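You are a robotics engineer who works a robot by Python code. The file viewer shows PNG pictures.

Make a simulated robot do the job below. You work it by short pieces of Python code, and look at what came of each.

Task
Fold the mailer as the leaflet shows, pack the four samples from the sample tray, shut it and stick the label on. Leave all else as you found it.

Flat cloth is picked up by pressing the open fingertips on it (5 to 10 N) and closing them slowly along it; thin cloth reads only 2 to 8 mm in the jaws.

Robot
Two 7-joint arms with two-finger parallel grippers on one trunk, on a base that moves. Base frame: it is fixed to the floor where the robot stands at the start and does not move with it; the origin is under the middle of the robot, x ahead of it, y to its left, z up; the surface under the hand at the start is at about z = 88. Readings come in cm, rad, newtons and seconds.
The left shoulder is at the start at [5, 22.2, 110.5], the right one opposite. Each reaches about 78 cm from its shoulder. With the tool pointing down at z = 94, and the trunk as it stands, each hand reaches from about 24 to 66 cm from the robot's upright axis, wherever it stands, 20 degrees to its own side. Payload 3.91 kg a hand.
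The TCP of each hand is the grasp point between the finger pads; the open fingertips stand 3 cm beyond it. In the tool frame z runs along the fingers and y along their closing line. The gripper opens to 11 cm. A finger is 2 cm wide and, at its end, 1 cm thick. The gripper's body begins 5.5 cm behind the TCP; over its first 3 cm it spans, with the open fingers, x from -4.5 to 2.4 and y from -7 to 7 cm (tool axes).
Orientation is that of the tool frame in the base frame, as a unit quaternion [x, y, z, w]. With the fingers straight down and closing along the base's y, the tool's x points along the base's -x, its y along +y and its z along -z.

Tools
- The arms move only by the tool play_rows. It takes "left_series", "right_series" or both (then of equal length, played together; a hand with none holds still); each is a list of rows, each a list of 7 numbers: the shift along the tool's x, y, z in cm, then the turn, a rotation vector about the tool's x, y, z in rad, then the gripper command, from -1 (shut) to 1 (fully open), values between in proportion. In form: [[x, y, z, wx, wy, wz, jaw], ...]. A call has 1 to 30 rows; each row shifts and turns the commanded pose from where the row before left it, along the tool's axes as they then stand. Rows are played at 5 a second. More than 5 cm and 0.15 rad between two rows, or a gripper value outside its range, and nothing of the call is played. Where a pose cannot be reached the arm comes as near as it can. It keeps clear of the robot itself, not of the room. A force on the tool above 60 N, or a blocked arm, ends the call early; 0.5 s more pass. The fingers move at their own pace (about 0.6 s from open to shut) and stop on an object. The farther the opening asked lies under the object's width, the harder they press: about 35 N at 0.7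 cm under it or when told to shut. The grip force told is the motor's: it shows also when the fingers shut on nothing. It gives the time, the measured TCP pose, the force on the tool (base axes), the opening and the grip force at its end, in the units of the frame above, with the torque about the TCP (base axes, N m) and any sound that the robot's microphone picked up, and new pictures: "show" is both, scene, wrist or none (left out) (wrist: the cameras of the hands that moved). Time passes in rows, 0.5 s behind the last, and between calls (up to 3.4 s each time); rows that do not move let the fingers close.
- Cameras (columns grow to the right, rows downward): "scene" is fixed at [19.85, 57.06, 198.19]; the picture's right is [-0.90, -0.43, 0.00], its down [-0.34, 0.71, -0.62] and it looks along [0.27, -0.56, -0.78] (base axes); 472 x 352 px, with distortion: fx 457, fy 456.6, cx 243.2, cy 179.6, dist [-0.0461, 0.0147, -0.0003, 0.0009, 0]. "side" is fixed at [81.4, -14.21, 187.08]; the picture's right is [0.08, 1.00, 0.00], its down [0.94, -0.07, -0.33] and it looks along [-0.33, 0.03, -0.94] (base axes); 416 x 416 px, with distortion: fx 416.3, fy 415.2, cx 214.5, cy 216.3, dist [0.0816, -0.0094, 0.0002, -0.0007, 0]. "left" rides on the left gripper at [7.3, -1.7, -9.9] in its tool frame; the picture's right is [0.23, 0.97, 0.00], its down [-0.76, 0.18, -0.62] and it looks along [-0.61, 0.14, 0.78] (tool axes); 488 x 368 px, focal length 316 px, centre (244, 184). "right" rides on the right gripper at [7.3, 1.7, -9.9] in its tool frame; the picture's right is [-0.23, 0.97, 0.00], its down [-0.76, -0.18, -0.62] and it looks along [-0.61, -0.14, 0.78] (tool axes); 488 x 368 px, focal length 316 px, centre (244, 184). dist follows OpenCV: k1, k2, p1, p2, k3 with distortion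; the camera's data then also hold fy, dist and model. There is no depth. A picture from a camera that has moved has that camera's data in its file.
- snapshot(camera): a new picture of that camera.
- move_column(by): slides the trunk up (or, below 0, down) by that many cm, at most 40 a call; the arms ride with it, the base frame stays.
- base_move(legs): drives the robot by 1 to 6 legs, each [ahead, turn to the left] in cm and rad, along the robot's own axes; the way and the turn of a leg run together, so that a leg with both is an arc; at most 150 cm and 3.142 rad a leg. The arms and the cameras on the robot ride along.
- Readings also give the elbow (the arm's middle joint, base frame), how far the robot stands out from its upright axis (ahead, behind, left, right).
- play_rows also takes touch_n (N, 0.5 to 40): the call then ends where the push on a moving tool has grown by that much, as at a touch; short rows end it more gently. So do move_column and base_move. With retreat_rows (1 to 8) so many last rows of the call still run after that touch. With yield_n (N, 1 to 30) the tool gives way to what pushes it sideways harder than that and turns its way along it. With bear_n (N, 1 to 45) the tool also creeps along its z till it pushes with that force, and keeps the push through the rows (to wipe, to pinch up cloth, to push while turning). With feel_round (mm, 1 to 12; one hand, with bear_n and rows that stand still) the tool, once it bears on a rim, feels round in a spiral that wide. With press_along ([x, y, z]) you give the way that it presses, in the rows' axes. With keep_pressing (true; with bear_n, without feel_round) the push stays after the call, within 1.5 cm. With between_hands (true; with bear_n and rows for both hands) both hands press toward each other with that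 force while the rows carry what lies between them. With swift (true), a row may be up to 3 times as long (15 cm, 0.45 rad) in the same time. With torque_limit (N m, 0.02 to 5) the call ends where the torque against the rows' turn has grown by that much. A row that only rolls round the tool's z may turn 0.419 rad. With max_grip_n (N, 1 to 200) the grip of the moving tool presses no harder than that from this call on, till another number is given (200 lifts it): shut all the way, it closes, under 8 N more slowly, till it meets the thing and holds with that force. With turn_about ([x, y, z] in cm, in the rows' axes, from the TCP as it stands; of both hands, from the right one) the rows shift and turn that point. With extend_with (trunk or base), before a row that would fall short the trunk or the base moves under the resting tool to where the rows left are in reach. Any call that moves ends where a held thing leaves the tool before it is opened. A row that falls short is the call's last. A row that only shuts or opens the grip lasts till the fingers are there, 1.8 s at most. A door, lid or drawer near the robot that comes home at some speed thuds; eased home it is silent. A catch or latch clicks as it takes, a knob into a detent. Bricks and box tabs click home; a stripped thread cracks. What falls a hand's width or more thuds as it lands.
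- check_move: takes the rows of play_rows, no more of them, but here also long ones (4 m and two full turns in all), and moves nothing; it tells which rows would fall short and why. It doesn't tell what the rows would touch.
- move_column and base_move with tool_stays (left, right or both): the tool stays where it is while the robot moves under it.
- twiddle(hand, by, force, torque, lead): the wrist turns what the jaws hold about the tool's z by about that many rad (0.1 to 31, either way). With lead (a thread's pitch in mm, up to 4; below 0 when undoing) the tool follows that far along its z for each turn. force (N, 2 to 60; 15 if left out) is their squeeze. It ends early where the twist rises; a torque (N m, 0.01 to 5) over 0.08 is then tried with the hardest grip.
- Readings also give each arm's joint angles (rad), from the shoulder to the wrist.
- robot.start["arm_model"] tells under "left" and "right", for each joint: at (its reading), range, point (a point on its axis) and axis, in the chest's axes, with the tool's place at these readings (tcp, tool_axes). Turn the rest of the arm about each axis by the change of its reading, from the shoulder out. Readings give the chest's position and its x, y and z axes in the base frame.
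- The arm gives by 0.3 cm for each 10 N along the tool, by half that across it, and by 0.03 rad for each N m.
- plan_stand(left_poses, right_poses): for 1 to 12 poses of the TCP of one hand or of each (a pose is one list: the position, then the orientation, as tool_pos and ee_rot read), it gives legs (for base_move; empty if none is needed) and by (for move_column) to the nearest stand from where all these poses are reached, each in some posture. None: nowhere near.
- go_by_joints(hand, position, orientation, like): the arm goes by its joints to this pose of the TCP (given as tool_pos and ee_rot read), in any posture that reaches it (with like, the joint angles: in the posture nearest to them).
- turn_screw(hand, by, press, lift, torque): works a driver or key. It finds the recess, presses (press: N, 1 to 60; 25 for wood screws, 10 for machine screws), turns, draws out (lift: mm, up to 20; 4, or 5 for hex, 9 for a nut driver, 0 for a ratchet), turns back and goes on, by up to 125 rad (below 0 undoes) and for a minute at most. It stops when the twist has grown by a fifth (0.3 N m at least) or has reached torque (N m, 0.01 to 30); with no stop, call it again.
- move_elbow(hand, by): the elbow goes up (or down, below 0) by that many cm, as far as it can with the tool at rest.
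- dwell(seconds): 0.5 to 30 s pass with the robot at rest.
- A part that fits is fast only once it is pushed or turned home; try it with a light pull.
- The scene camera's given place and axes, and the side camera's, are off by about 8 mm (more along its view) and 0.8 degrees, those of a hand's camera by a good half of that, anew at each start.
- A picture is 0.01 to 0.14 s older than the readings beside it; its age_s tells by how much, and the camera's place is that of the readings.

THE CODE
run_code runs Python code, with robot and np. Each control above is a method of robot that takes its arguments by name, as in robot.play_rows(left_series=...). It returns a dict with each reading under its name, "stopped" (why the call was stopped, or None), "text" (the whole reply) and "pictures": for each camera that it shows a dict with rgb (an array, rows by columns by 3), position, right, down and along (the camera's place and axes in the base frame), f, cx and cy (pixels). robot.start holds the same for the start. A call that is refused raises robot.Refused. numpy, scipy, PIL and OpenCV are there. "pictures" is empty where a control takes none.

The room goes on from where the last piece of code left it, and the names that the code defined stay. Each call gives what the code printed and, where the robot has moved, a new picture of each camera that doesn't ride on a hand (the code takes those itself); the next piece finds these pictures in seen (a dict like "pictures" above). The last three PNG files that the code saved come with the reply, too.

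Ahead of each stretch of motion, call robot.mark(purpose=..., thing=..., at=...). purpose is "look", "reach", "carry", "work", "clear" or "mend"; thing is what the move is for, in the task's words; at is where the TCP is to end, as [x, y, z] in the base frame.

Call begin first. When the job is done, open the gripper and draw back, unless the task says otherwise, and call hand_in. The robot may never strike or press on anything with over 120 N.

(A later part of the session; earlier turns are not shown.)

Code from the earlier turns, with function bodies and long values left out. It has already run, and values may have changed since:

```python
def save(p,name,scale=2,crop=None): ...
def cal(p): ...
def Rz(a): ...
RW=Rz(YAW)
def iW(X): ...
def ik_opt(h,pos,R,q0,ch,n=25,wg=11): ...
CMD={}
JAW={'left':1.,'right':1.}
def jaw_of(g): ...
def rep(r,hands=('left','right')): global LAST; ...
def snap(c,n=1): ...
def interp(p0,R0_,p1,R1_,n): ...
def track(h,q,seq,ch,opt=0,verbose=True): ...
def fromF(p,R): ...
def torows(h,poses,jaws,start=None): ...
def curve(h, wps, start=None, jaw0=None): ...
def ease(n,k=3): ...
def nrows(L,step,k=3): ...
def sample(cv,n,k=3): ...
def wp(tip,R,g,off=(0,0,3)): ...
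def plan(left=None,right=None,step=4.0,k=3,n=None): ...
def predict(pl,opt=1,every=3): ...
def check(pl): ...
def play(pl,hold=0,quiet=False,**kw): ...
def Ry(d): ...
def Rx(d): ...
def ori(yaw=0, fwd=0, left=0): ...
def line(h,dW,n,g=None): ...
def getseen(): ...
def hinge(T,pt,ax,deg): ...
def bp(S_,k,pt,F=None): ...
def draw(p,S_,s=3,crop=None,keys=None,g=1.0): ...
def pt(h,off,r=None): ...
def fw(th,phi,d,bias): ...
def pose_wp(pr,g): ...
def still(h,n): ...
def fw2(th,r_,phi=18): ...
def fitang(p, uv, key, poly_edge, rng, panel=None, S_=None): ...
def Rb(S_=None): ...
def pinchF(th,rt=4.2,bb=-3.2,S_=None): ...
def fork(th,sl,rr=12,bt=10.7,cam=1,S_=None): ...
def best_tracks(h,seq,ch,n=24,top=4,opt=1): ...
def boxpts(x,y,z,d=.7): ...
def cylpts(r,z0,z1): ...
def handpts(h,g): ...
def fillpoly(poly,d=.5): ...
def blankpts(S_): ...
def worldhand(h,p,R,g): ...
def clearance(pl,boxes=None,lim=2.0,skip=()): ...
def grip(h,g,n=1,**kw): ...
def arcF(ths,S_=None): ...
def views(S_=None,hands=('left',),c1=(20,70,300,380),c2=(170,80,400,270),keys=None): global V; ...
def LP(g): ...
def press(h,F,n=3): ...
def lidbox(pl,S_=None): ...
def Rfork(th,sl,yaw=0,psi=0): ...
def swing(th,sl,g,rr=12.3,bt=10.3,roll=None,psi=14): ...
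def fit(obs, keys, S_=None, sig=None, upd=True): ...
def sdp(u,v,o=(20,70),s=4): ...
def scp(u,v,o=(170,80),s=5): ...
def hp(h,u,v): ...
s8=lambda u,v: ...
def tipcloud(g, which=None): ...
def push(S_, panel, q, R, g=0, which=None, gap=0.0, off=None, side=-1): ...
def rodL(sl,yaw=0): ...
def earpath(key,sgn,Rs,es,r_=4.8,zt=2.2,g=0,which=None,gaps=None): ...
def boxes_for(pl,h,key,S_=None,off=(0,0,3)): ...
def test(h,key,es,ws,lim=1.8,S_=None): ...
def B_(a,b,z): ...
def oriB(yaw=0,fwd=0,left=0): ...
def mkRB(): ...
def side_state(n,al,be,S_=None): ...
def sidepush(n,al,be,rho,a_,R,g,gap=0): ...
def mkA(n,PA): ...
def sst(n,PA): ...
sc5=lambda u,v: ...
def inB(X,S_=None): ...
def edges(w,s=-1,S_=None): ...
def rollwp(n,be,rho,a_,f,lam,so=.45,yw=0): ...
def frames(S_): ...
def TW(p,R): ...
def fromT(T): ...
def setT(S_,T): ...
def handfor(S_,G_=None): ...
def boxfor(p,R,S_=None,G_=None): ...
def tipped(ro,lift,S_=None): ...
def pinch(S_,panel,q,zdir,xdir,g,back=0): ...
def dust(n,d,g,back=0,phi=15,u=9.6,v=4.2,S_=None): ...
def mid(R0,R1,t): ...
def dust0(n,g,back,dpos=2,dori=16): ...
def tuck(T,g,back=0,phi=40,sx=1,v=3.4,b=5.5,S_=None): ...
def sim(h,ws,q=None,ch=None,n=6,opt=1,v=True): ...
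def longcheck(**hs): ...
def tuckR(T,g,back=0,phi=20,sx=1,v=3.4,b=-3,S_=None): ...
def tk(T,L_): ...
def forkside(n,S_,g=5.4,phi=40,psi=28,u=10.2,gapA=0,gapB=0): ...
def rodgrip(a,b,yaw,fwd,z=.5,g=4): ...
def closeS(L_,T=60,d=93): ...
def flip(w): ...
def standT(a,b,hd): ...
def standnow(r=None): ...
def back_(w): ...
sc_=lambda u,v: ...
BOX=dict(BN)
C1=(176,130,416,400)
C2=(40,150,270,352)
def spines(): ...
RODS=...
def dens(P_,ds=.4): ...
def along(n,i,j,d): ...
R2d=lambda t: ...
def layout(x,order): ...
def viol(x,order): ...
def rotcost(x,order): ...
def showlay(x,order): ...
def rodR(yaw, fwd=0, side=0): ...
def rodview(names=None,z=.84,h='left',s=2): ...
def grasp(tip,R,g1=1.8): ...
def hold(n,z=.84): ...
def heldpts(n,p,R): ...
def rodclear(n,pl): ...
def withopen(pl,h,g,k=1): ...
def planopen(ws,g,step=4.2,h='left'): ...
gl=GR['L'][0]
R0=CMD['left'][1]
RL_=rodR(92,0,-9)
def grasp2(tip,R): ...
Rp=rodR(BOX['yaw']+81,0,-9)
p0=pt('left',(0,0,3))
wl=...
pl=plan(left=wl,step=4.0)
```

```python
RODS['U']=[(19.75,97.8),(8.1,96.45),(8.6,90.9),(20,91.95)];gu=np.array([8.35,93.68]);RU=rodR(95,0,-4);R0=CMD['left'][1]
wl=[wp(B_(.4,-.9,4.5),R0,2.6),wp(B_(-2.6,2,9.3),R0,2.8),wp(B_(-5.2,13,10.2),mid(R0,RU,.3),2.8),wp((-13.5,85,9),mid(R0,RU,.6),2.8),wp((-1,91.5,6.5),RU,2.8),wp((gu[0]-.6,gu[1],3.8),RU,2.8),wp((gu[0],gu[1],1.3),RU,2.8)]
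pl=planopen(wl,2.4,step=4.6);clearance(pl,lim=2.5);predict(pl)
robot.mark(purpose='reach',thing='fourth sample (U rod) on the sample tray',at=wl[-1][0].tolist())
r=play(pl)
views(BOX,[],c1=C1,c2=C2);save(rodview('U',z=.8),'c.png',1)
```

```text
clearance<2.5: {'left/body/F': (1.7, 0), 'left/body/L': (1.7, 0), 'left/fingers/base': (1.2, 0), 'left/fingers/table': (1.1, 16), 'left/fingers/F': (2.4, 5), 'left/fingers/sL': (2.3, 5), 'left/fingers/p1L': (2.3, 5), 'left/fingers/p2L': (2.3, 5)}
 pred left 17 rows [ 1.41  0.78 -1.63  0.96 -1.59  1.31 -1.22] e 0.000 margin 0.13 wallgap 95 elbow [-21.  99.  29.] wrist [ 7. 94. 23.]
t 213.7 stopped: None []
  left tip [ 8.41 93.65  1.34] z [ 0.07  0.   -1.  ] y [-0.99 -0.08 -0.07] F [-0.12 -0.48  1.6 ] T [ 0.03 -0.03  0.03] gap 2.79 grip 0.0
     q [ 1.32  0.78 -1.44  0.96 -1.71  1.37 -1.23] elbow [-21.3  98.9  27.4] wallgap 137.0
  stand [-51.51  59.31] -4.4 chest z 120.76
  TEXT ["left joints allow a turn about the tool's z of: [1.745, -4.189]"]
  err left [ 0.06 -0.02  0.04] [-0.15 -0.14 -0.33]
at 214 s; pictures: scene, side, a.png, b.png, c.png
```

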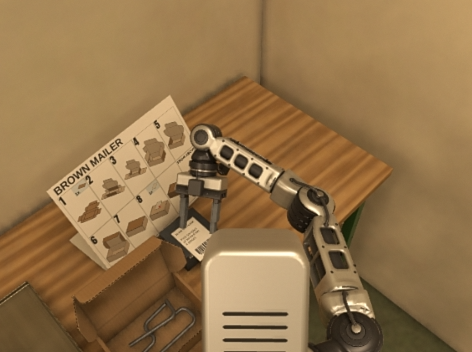

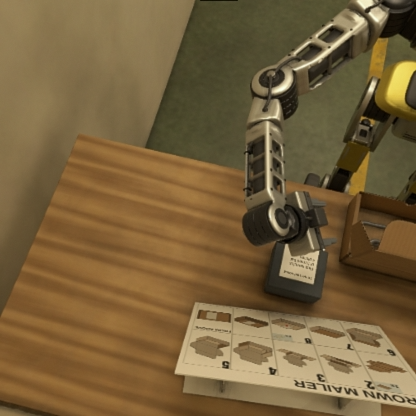

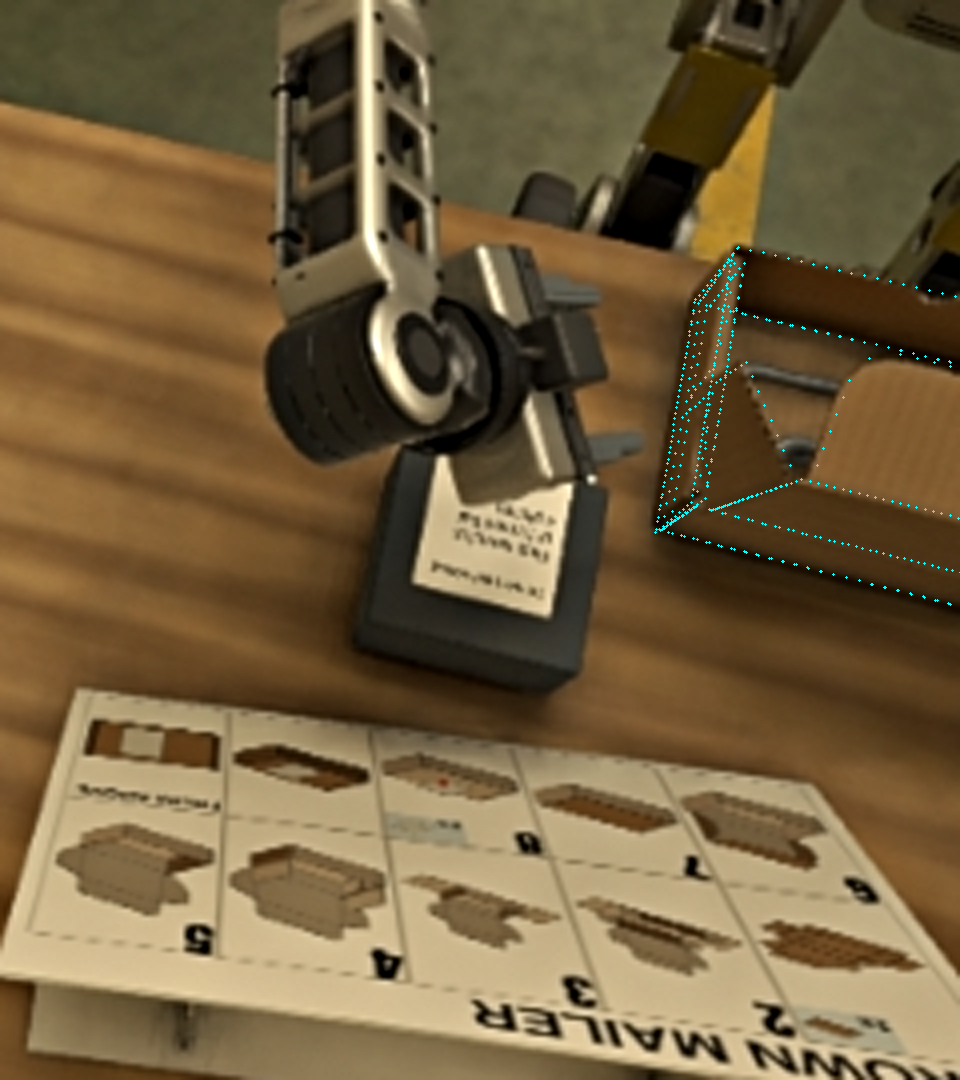

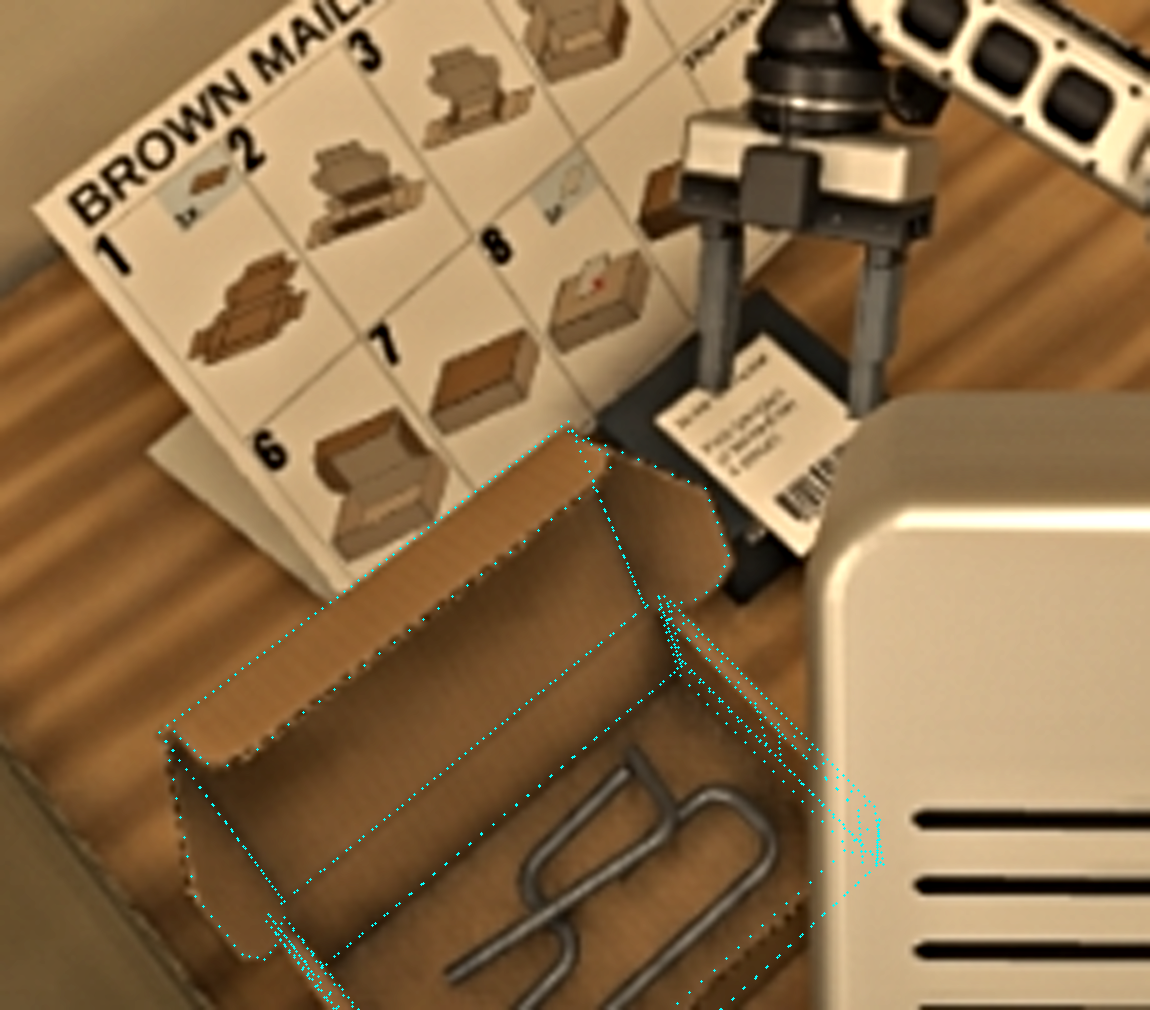

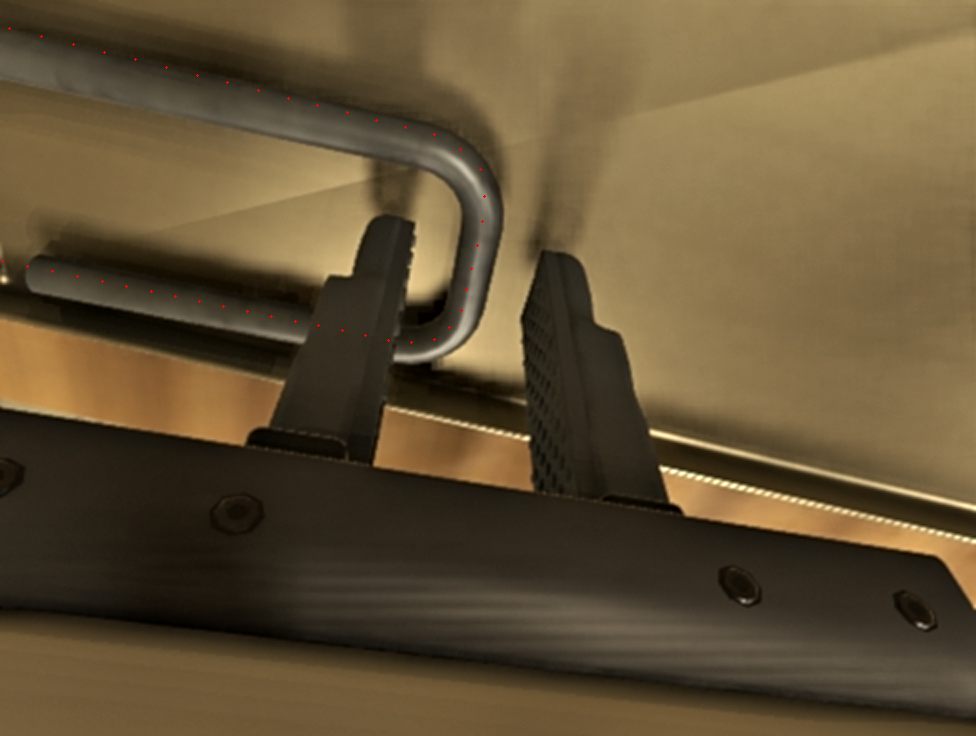

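```python
RODS['U']=[(19.1,97.8),(8.1,96.5),(8.6,91.2),(19.4,92.3)]
r=grasp2((8.36,93.82,.46),RU);hold('U',.8)
Rp=RW@Rz(np.radians(BOX['yaw']+3))@Ry(-8)@Rx(-4)@np.diag([-1.,1,-1]);p0=pt('left',(0,0,3))
wl=[wp(p0+[-.6,-.3,3.5],mid(RU,Rp,.01),0),wp((-2,91,7.5),mid(RU,Rp,.25),0),wp((-13,85.5,10.5),mid(RU,Rp,.75),0),wp(B_(-2,19,11.3),Rp,0),wp(B_(-1.8,8.5,10.6),Rp,0),wp(B_(-.8,5.8,6.5),Rp,0),wp(B_(-.3,5.6,2.12),Rp,0)]
pl=plan(left=wl,step=4.0);clearance(pl,lim=2.5);rodclear('U',pl);predict(pl)
k=5;pa={'left':(pl['left'][0][:k],pl['left'][1][:k])};pb={'left':(pl['left'][0][k:],pl['left'][1][k:])}
robot.mark(purpose='carry',thing='fourth sample (U rod), into the mailer',at=wl[-1][0].tolist())
a_=cal(snap('left',2))['rgb'];r=play(pa)
save(np.vstack([a_,cal(snap('left',2))['rgb']]),'c.png',2)
```

```text
t 215.0 stopped: None []
  left tip [ 8.45 93.93  0.47] z [ 0.07  0.01 -1.  ] y [-0.99 -0.09 -0.07] F [0.48 0.42 2.7 ] T [-0.02 -0.04  0.07] gap 0.9 grip 35.2
     q [ 1.31  0.77 -1.42  0.94 -1.73  1.37 -1.23] elbow [-21.   98.7  26.7] wallgap 136.8
  stand [-51.5   59.32] -4.4 chest z 120.21
  TEXT ["left joints allow a turn about the tool's z of: [1.745, -4.189]"]
  err left [0.15 0.08 0.05] [ 0.05 -0.01  0.16]
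 clearance<2.5: {'left/fingers/table': (1.9, 0), 'left/body/eFL': (2.3, 19), 'left/body/sL': (2.3, 19), 'left/body/p1L': (2.3, 19), 'left/body/p2L': (2.3, 19), 'left/fingers/base': (1.7, 19)}
 rod clearance {'tray': (0.8, 0), 'dL': (1.4, 12)} end z 2.07..2.85
 pred left 20 rows [ 1.51  0.52 -1.8   2.02 -1.89  1.32 -1.4 ] e 0.000 margin 0.17 wallgap 99 elbow [-17.  92.  30.] wrist [-16.  64.  24.]
t 216.5 stopped: None []
  left tip [-2.54 90.6   7.82] z [ 0.1  0.  -1. ] y [-0.94  0.33 -0.09] F [-0.26  0.11 -2.  ] T [0.01 0.08 0.01] gap 0.9 grip 35.3
     q [ 1.38  1.15 -1.39  1.73 -1.7   1.52 -1.26] elbow [-29.1 106.3  29.4] wallgap 144.9
  stand [-51.51  59.31] -4.4 chest z 119.51
  TEXT ["left joints allow a turn about the tool's z of: [1.745, -4.189]"]
  err left [ 0.09 -0.17  0.14] [ 0.01  0.13 -0.34]
at 216 s; pictures: scene, side, c.png
```

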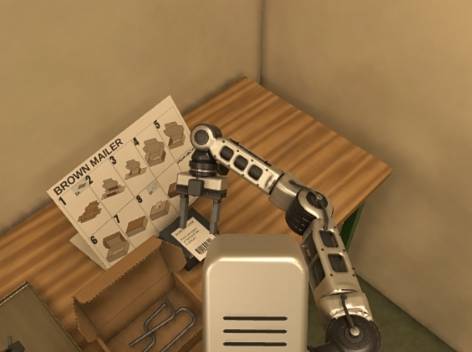

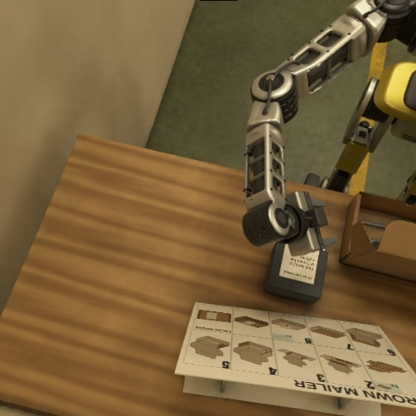

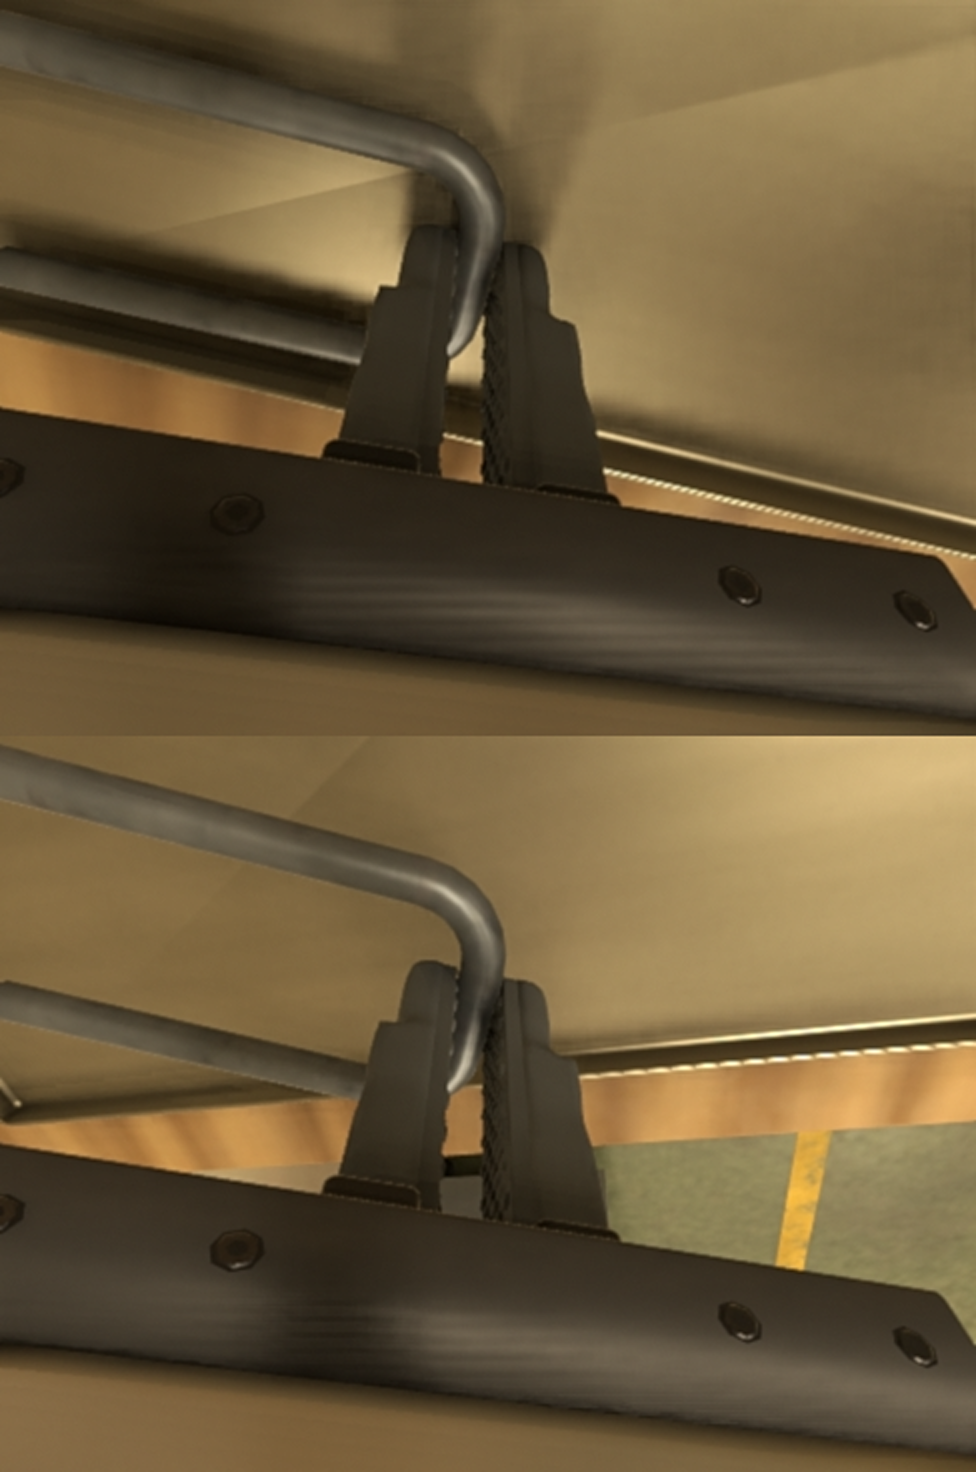

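```python
wl=[wp((-13.8,85.5,10.5),mid(RU,Rp,.75),0),wp(B_(-2.4,19,11.3),Rp,0),wp(B_(-2,8.3,10.6),Rp,0),wp(B_(-.8,5.6,6.5),Rp,0),wp(B_(-.3,5.4,2.12),Rp,0)]
pl=plan(left=wl,step=4.0);clearance(pl,lim=2.5);rodclear('U',pl)
r=play(pl)
views(BOX,['left'],c1=C1,c2=C2)
```

```text
clearance<2.5: {'left/body/eFL': (2.3, 15), 'left/body/sL': (2.2, 15), 'left/body/p1L': (2.2, 15), 'left/body/p2L': (2.2, 15), 'left/fingers/base': (1.7, 15), 'left/fingers/table': (1.9, 15)}
 rod clearance {'dL': (1.0, 7)} end z 2.07..2.85
t 220.1 stopped: None []
  left tip [-12.66  62.49   2.14] z [ 0.15 -0.06 -0.99] y [-0.1   0.99 -0.07] F [ 0.56  0.99 -1.1 ] T [ 0.1   0.03 -0.03] gap 0.9 grip 35.1
     q [ 1.33  0.54 -1.57  2.03 -1.96  1.49 -1.47] elbow [-17.7  92.6  25. ] wallgap 130.5
  stand [-51.5   59.32] -4.4 chest z 119.5
  TEXT ["left joints allow a turn about the tool's z of: [1.571, -4.712]"]
  err left [-0.08 -0.09  0.02] [-0.16 -0.05 -0.29]
at 220 s; pictures: scene, side, a.png, b.png, c.png
```

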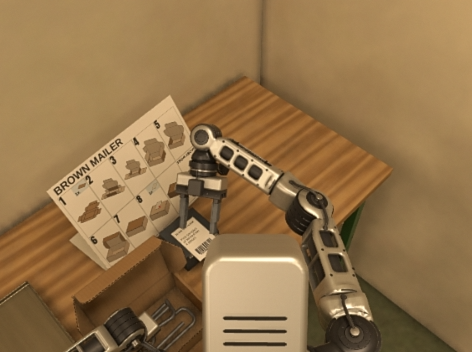

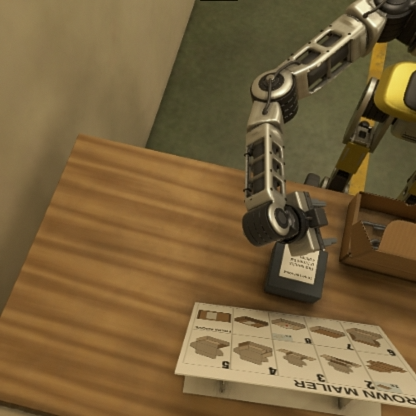

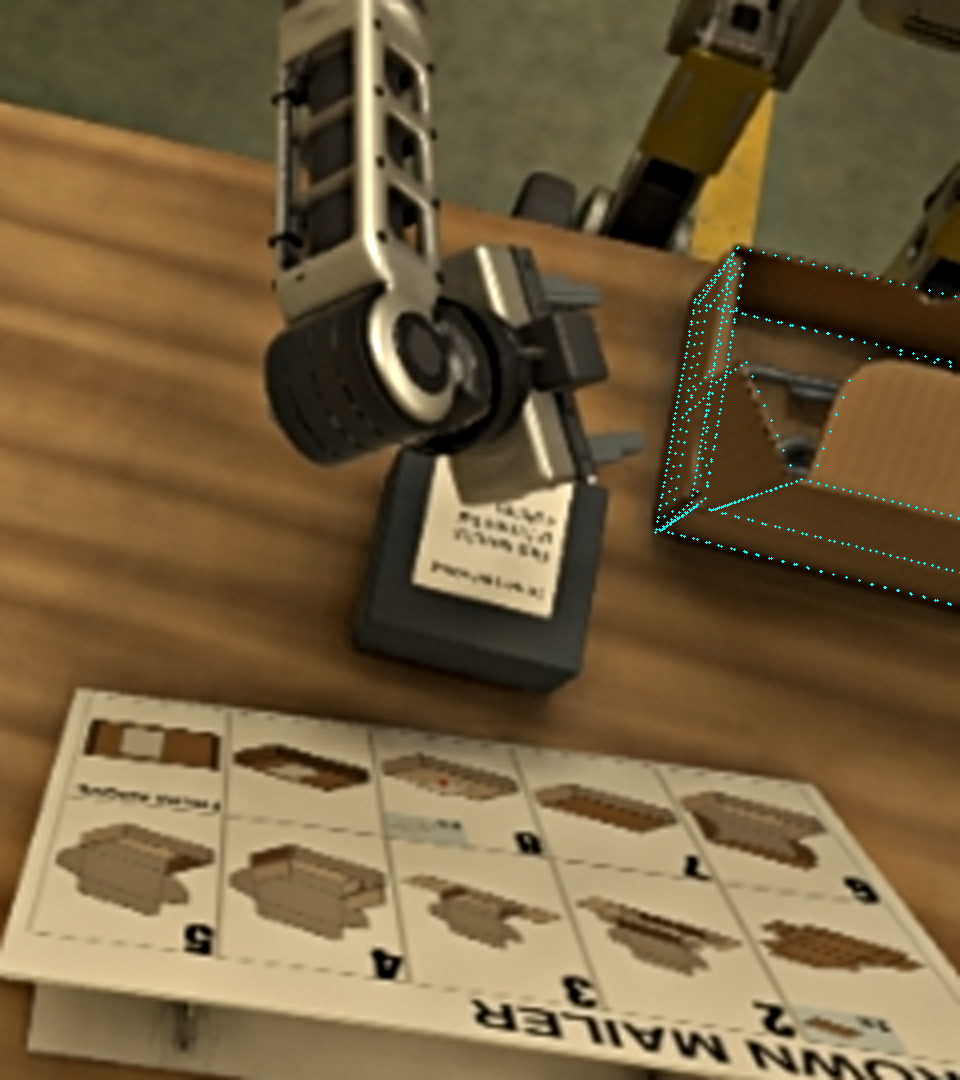

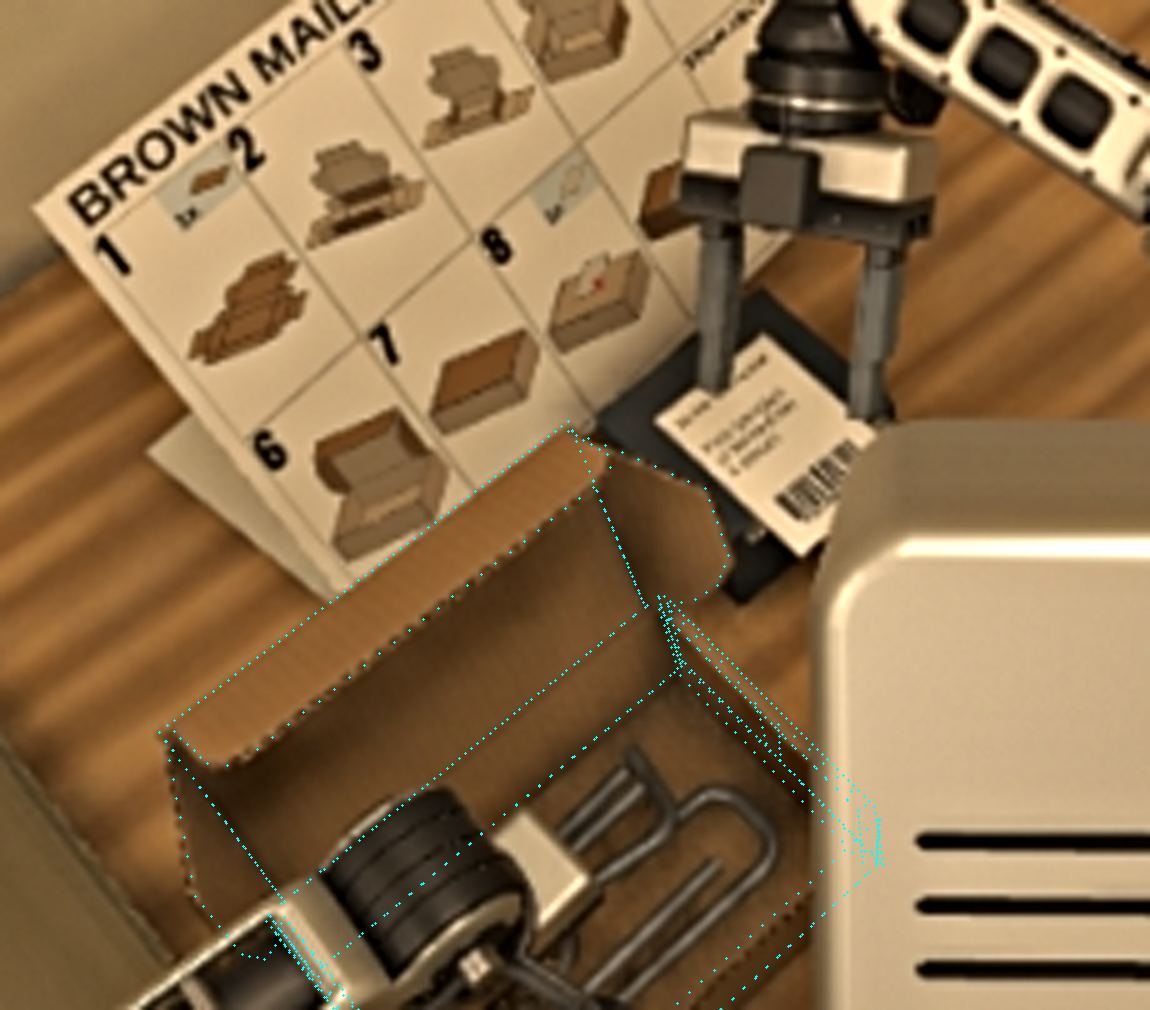

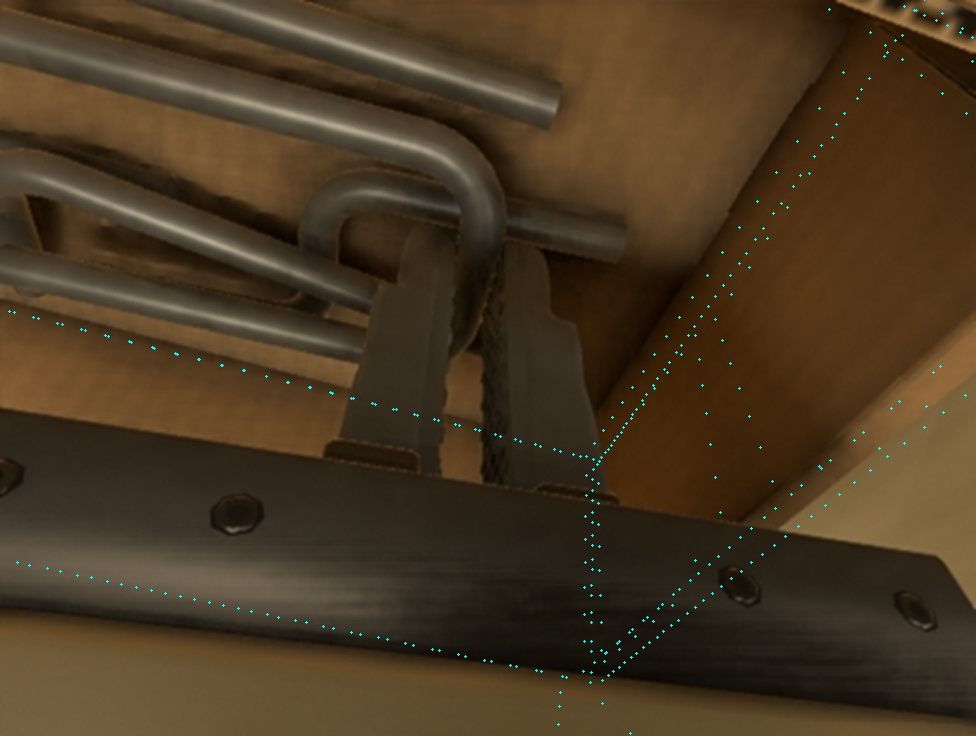

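```python
def fork2(S_,R,g,pA,pB,third,gapA=0,gapB=0,x0=None):
    # tool pose with one finger on panel pA's outer face and the other on pB's; third=(axis in the lid's frame, value) fixes the rest
    F=frames(S_);Rw=RW.T@R;nA=-F[pA][:3,2];nB=-F[pB][:3,2]
    wA=1 if Rw[:,1]@(nA-nB)>0 else -1
    c={w:(tipcloud(g,w)-[0,0,3]) for w in(1,-1)};c={w:v[v[:,2]>-3.2]@Rw.T for w,v in c.items()}
    ax=F['L'][:3,third[0]]
    A=np.array([nA,nB,ax]);b=np.array([nA@F[pA][:3,3]+.15+gapA-(c[wA]@nA).min(),nB@F[pB][:3,3]+.15+gapB-(c[-wA]@nB).min(),ax@F['L'][:3,3]+third[1]])
    tip=np.linalg.solve(A,b)
    loc=lambda k,X:(X-F[k][:3,3])@F[k][:3,:3]
    fork2.info=(loc(pA,tip+c[wA][np.argmin(c[wA]@nA)])[:2].round(1),loc(pB,tip+c[-wA][np.argmin(c[-wA]@nB)])[:2].round(1))
    return wp(tip,R,g)
def cs(La,d=97,T=65,B=None):
    B=np.interp(La,[-9,25],[86.8,89.5]) if B is None else B
    return dict(BOX,B=B,L=La+90-B,dL=d,dR=d,T=T)
def sidefork(n,La,d,Lo,gapA=0,gapB=0,g=5.6,u=10.2,phi=40,psi=30):
    R=forkside(n,cs(Lo),phi=phi,psi=psi)
    if n=='L': R=flip(R)
    return fork2(cs(La,d),R[1],g,'L','d'+n,(0,14.9+u),gapA,gapB)
SEQ=[(-8.9,64,-2,.6,.5),(-7,80,0,.25,0),(-3,96,3,0,0),(15,97,12,0,0),(33,97,21,0,0),(50,97,29,0,0)]
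FK={}
for h,n in(('left','L'),('right','R')):
    FK[h]=[]
    for La,d,Lo,ga,gb in SEQ:
        w=sidefork(n,La,d,Lo,ga,gb);FK[h].append(w)
        if n=='R': print(La,d,fork2.info,inB(iW(w[0]+3*w[1][:,2])).round(1))
clearance({h:([w[:2] for w in FK[h]],[w[2] for w in FK[h]]) for h in FK},[cs(x[0],x[1]) for x in SEQ],lim=2.5)
for h in FK: print(h);sim(h,FK[h]);longcheck(**{h:FK[h]})
```

```text
-8.9 64 (array([ 26. , -10.6]), array([ 25.4, -15.5])) [  8.4 -12.7  17.9]
-7 80 (array([26. , -8.8]), array([ 25.4, -15.2])) [  7.6 -10.9  17.9]
-3 96 (array([26. , -7.6]), array([ 25.4, -15.4])) [ 6.6 -9.6 17.9]
15 97 (array([25.6, -7.5]), array([ 25.9, -15.4])) [ 3.2 -9.5 17. ]
33 97 (array([25.3, -7.5]), array([ 26.3, -15.3])) [ 0.4 -9.6 15.1]
50 97 (array([25. , -7.5]), array([ 26.7, -15.1])) [-1.5 -9.6 12.6]
 clearance<2.5: {'left/fingers/L': (0.3, 5), 'left/fingers/dL': (0.2, 4), 'right/fingers/L': (0.2, 2), 'right/fingers/dR': (0.2, 3), 'left/fingers/T': (1.2, 2), 'right/fingers/T': (1.2, 2)}
left
     [ 1.61  0.8  -1.54  1.39 -0.85  1.51 -1.35] e 0.000 m 0.50 elb [-21.  99.  33.] wr [ 3. 83. 34.]
     [ 1.71  0.79 -1.67  1.46 -0.8   1.4  -1.35] e 0.000 m 0.60 elb [-21.  99.  34.] wr [ 1. 81. 35.]
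     [ 1.69  0.81 -1.63  1.56 -0.86  1.34 -1.3 ] e 0.000 m 0.66 elb [-22. 100.  34.] wr [-0. 80. 35.]
     [ 1.62  0.94 -1.52  1.85 -1.07  1.22 -1.17] e 0.000 m 0.66 elb [-24. 102.  32.] wr [-7. 79. 35.]
     [ 1.5   1.04 -1.42  2.1  -1.3   1.13 -1.06] e 0.000 m 0.41 elb [-26. 104.  31.] wr [-12.  79.  33.]
     [ 1.38  1.1  -1.39  2.28 -1.56  1.04 -0.96] e 0.000 m 0.24 elb [-28. 105.  29.] wr [-17.  79.  31.]
  robot: every row is in reach
right
     [ 1.59  0.46 -1.48  0.96  2.24 -1.76 -1.61] e 0.000 m 0.25 elb [-21.  23.  32.] wr [ 5. 33. 34.]
     [ 1.61  0.49 -1.52  1.08  2.27 -1.67 -1.57] e 0.000 m 0.34 elb [-22.  22.  33.] wr [ 4. 35. 35.]
     [ 1.61  0.53 -1.51  1.22  2.25 -1.58 -1.52] e 0.000 m 0.42 elb [-23.  21.  33.] wr [ 2. 36. 35.]
     [ 1.57  0.71 -1.47  1.57  2.13 -1.4  -1.45] e 0.000 m 0.60 elb [-26.  17.  32.] wr [-4. 36. 35.]
     [ 1.48  0.85 -1.39  1.85  1.96 -1.27 -1.39] e 0.000 m 0.66 elb [-29.  14.  30.] wr [-10.  36.  33.]
     [ 1.39  0.96 -1.38  2.04  1.78 -1.13 -1.36] e 0.000 m 0.47 elb [-31.  12.  28.] wr [-14.  35.  31.]
  robot: every row is in reach
at 220 s; pictures: scene, side
```

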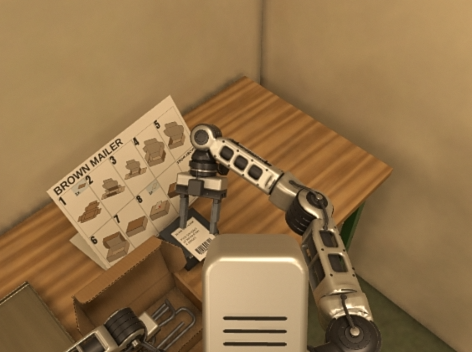

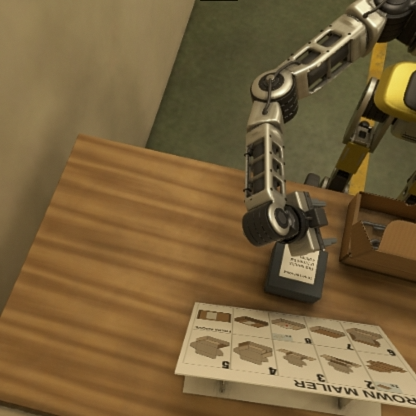

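```python
for h,n in(('left','L'),('right','R')): FK[h]=[sidefork(n,La,d,Lo,ga,gb,u=9.9) for La,d,Lo,ga,gb in SEQ]
tipof=lambda w: iW(w[0]+3*w[1][:,2])
R0=CMD['left'][1];f0=FK['left'][0];t0_=inB(tipof(f0));print(t0_)
wl=[wp(B_(-.8,5.5,5),R0,2.6),wp(B_(-2.2,8,9.6),R0,3),wp(B_(-2.2,16,12.5),mid(R0,f0[1],.25),4.5),wp(B_(2.5,19.5,16.5),mid(R0,f0[1],.7),5.6),wp(B_(7.8,17.3,17.7),f0[1],5.6),f0]
pl=planopen(wl,2.4,step=4.0);n=len(pl['left'][0])
pr=plan(right=[FK['right'][0]],n=8,k=3)['right'];pl['right']=([CMD['right']]*(n-8)+list(pr[0]),[JAW['right']]*(n-8)+list(pr[1]))
clearance(pl,lim=2.5);check(pl)
```

```text
[ 8.31 12.67 17.56]
 clearance<2.5: {'left/body/eFL': (2.3, 0), 'left/body/sL': (2.2, 0), 'left/body/p1L': (2.2, 0), 'left/body/p2L': (2.2, 0), 'left/fingers/base': (1.6, 0), 'left/fingers/table': (1.8, 0), 'left/fingers/eFL': (2.0, 3), 'left/fingers/sL': (2.2, 3), 'left/fingers/p1L': (1.8, 3), 'left/fingers/p2L': (1.8, 3), 'left/body/dL': (1.8, 5), 'right/fingers/L': (0.7, 15), 'right/fingers/dR': (0.7, 16), 'left/fingers/L': (0.8, 16), 'left/fingers/dL': (0.7, 16)}
 pred left 17 rows [ 1.69  0.8  -1.67  1.4  -0.78  1.46 -1.4 ] e 0.000 margin 0.32 wallgap 99 elbow [-21.  99.  34.] wrist [ 3. 83. 34.]
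 pred right 17 rows [ 1.62  0.46 -1.57  0.97  2.31 -1.73 -1.64] e 0.000 margin 0.04 wallgap 58 elbow [-22.  23.  33.] wrist [ 5. 33. 34.]
every row is in reach
at 220 s; pictures: scene, side
```

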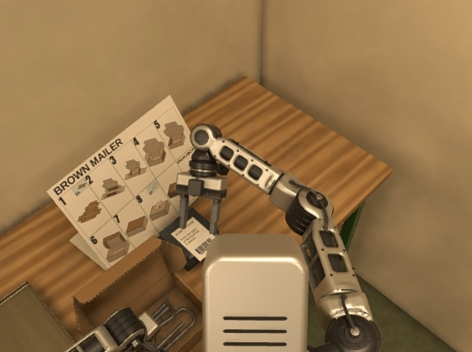

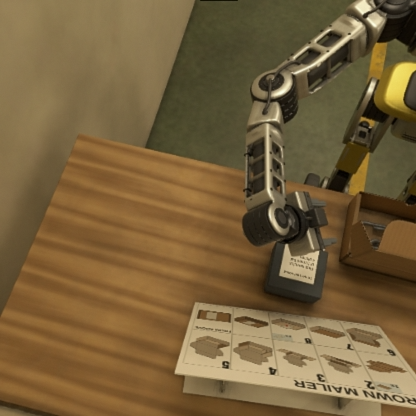

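```python
robot.mark(purpose='reach',thing="the mailer's lid, to shut it",at=f0[0].tolist())
r=play(pl)
views(BOX,['left','right'],c1=C1,c2=C2)
```

```text
t 224.3 stopped: None []
  left tip [-4.22 70.3  17.47] z [-0.32 -0.58 -0.75] y [-0.89  0.45  0.03] F [-0.77  0.54  0.6 ] T [ 0.   -0.01 -0.01] gap 5.6 grip 0.0
     q [ 1.4   0.78 -1.23  1.4  -1.02  1.61 -1.27] elbow [-20.9  98.5  28.6] wallgap 136.6
  right tip [-3.02 45.12 17.63] z [-0.38  0.53 -0.76] y [-0.83 -0.55  0.03] F [ 0.15 -0.37 -0.8 ] T [0.01 0.   0.02] gap 5.63 grip 0.1
     q [ 1.46  0.45 -1.24  0.99  2.06 -1.83 -1.55] elbow [-21.5  23.3  29.3] wallgap 61.4
  stand [-51.5   59.32] -4.4 chest z 119.85
  TEXT ["left joints allow a turn about the tool's z of: [1.745, -4.712]", "right joints allow a turn about the tool's z of: [4.887, -1.396]"]
  err left [ 0.21 -0.04 -0.09] [-0.12  0.17  0.02]
  err right [-0.07  0.07  0.08] [-0.19  0.13 -0.02]
at 224 s; pictures: scene, side, a.png, b.png, c.png
```

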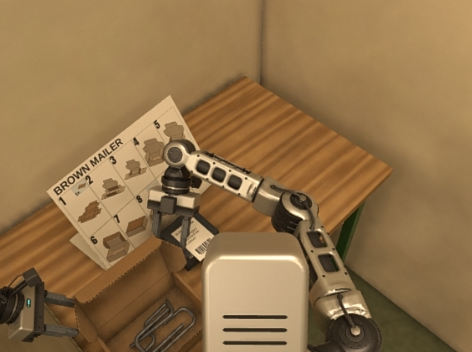

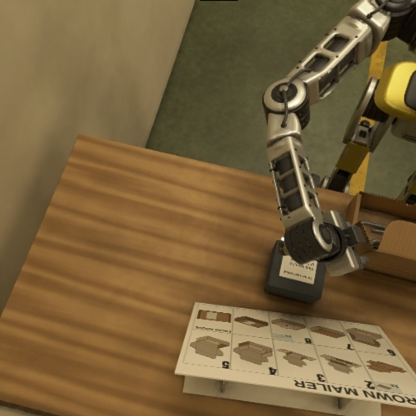

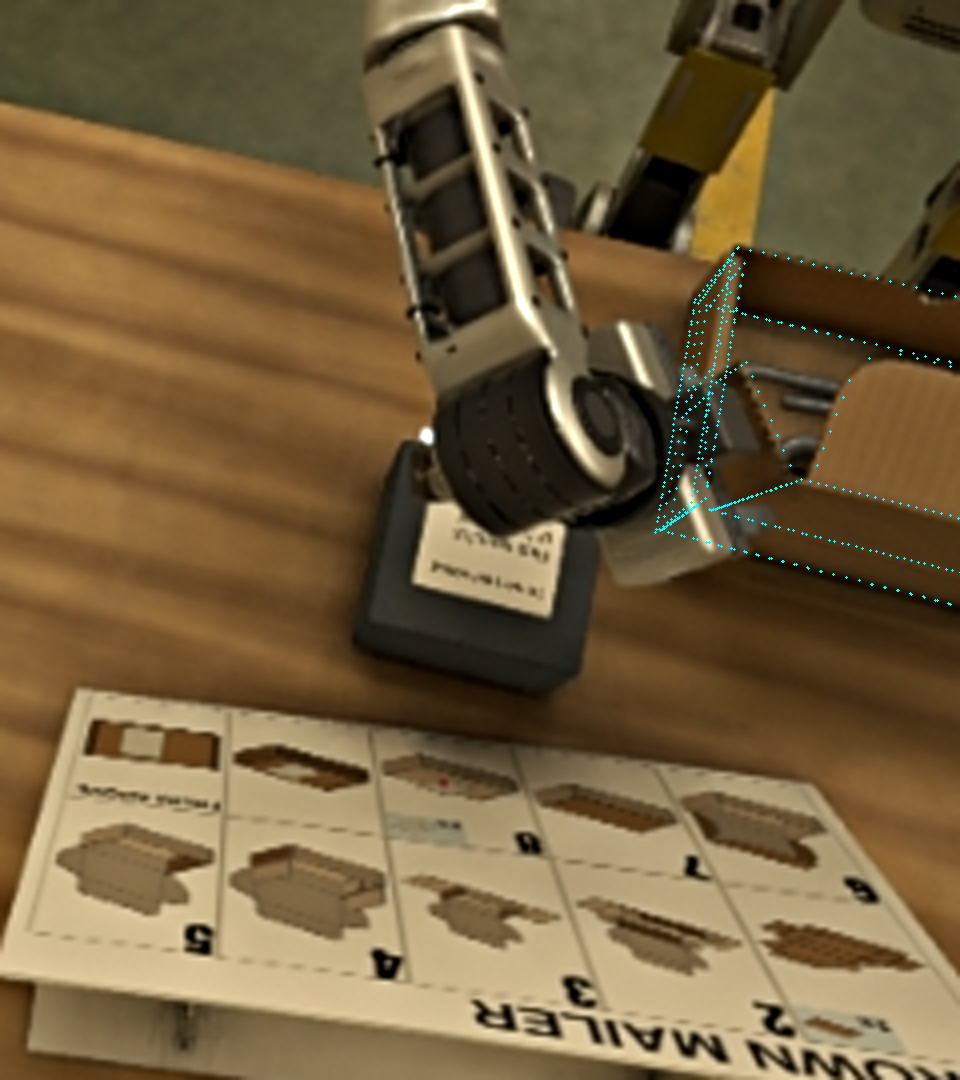

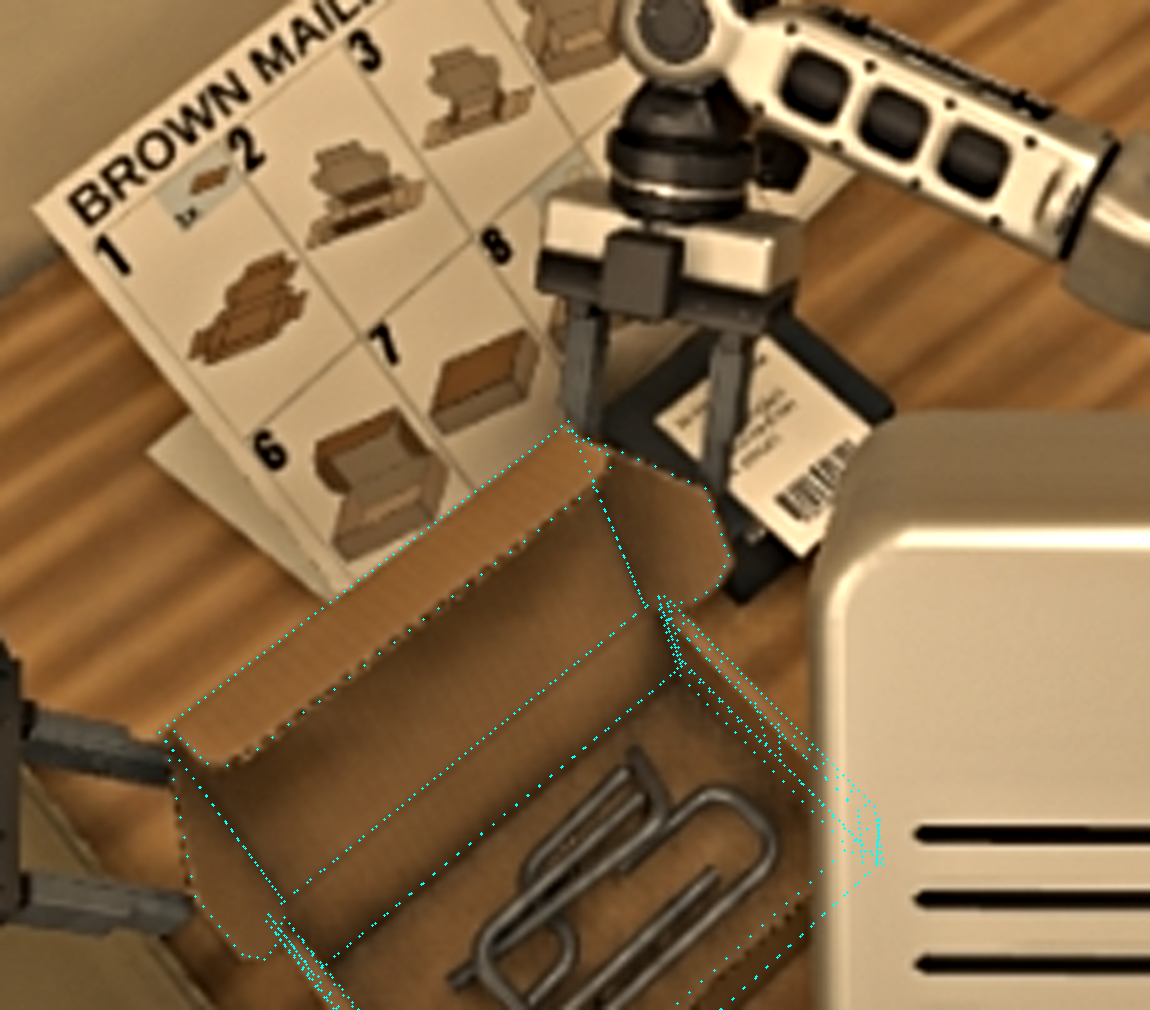

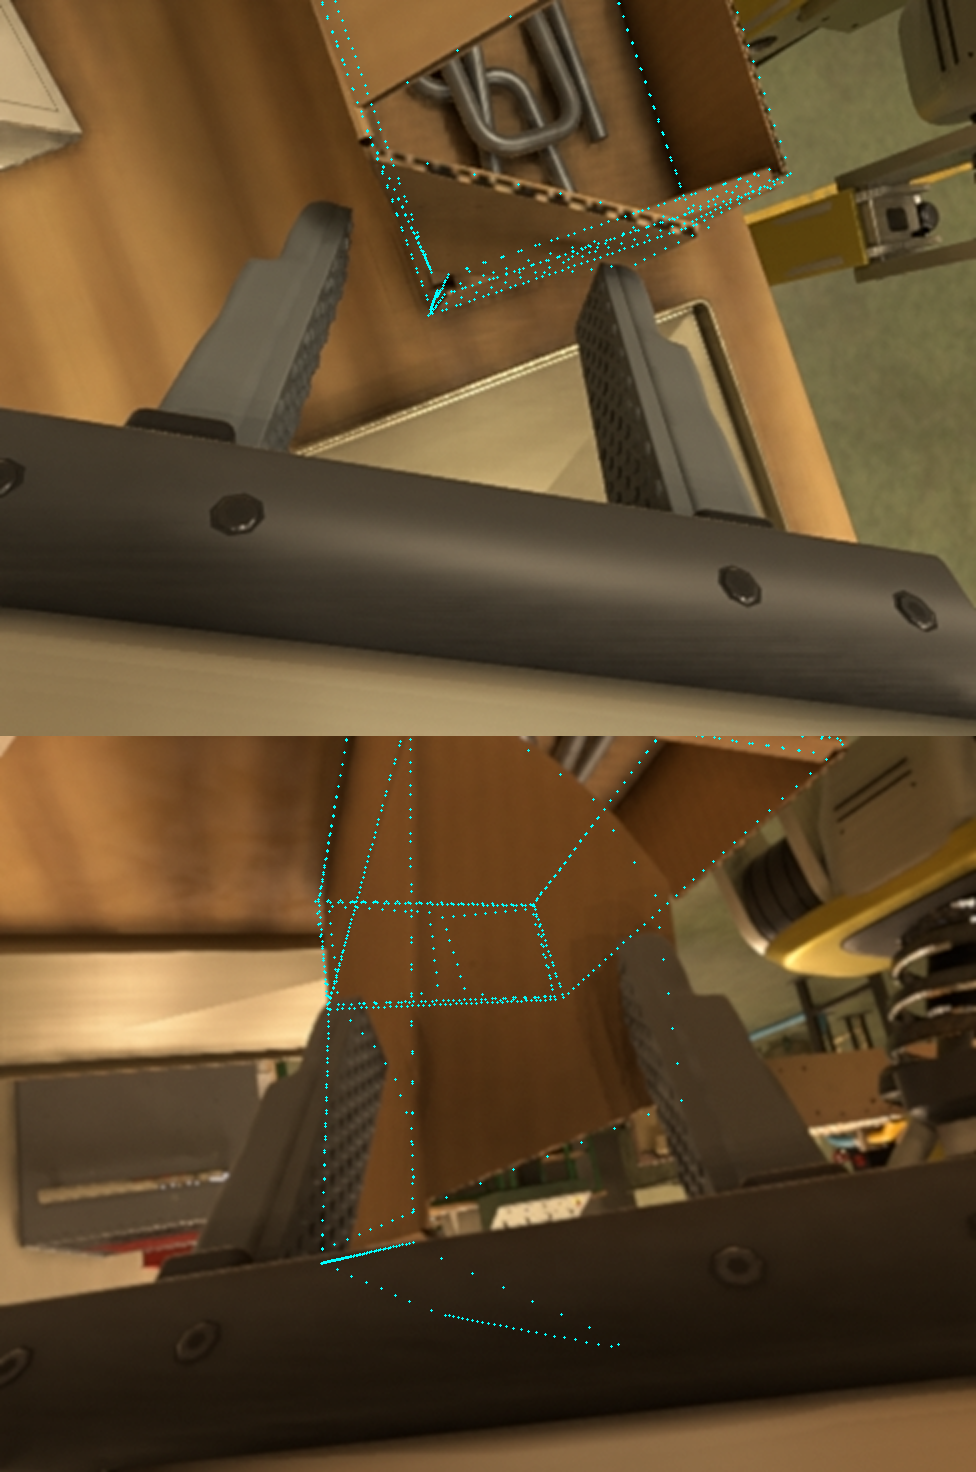

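```python
SQ=np.array(SEQ);tt=np.r_[np.interp(ease(7,2),[0,1],[0,2.12]),2.12+(5-2.12)*ease(12,2)]
rowsS=[[np.interp(t,np.arange(6),SQ[:,i]) for i in range(5)] for t in tt]
pl={h:([sidefork(n,*x,u=9.9)[:2] for x in rowsS],[jaw_of(5.6)]*len(tt)) for h,n in(('left','L'),('right','R'))}
print(np.round(rowsS,1)[:,:2].T);check(pl)
robot.mark(purpose='work',thing="the mailer's lid, shut with its flaps inside",at=pl['right'][0][-1][0].tolist())
r=play(pl)
BOX=cs(50,97)
views(BOX,['left','right'],c1=C1,c2=C2)
```

```text
[[-8.6 -8.  -7.3 -6.  -4.4 -3.1 -0.8  1.2  5.1 10.1 15.1 20.1 25.1 30.1 34.9 39.6 44.4 48.1 50. ]
 [66.5 71.5 77.8 84.1 90.4 95.4 96.1 96.2 96.5 96.7 97.  97.  97.  97.  97.  97.  97.  97.  97. ]]
 pred left 19 rows [ 1.35  1.1  -1.37  2.27 -1.57  1.04 -0.97] e 0.000 margin 0.24 wallgap 99 elbow [-28. 105.  29.] wrist [-16.  79.  31.]
 pred right 19 rows [ 1.38  0.95 -1.39  2.04  1.78 -1.11 -1.37] e 0.000 margin 0.20 wallgap 51 elbow [-31.  12.  29.] wrist [-14.  35.  31.]
every row is in reach
t 228.6 stopped: None []
  left tip [-13.64  66.67  12.46] z [ 0.12 -0.55 -0.83] y [-0.78  0.46 -0.42] F [0.99 2.8  0.7 ] T [-0.02 -0.04  0.04] gap 5.64 grip 0.4
     q [ 1.33  1.09 -1.33  2.27 -1.57  1.07 -0.96] elbow [-27.8 105.4  28.2] wallgap 143.9
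  right tip [-12.85  47.54  12.61] z [ 0.05  0.56 -0.83] y [-0.73 -0.55 -0.41] F [0.25 0.43 2.3 ] T [ 0.01 -0.02  0.03] gap 5.66 grip 0.3
     q [ 1.26  0.93 -1.23  2.04  1.74 -1.21 -1.35] elbow [-31.1  12.3  26.3] wallgap 51.0
  stand [-51.5   59.32] -4.4 chest z 119.31
  TEXT ["left joints allow a turn about the tool's z of: [1.92, -3.84]", "right joints allow a turn about the tool's z of: [4.363, -1.571]"]
  err left [ 0.13 -0.05  0.02] [ 0.15 -0.12  0.03]
  err right [-0.18 -0.04  0.17] [-0.19  0.37  0.1 ]
at 229 s; pictures: scene, side, a.png, b.png, c.png
```

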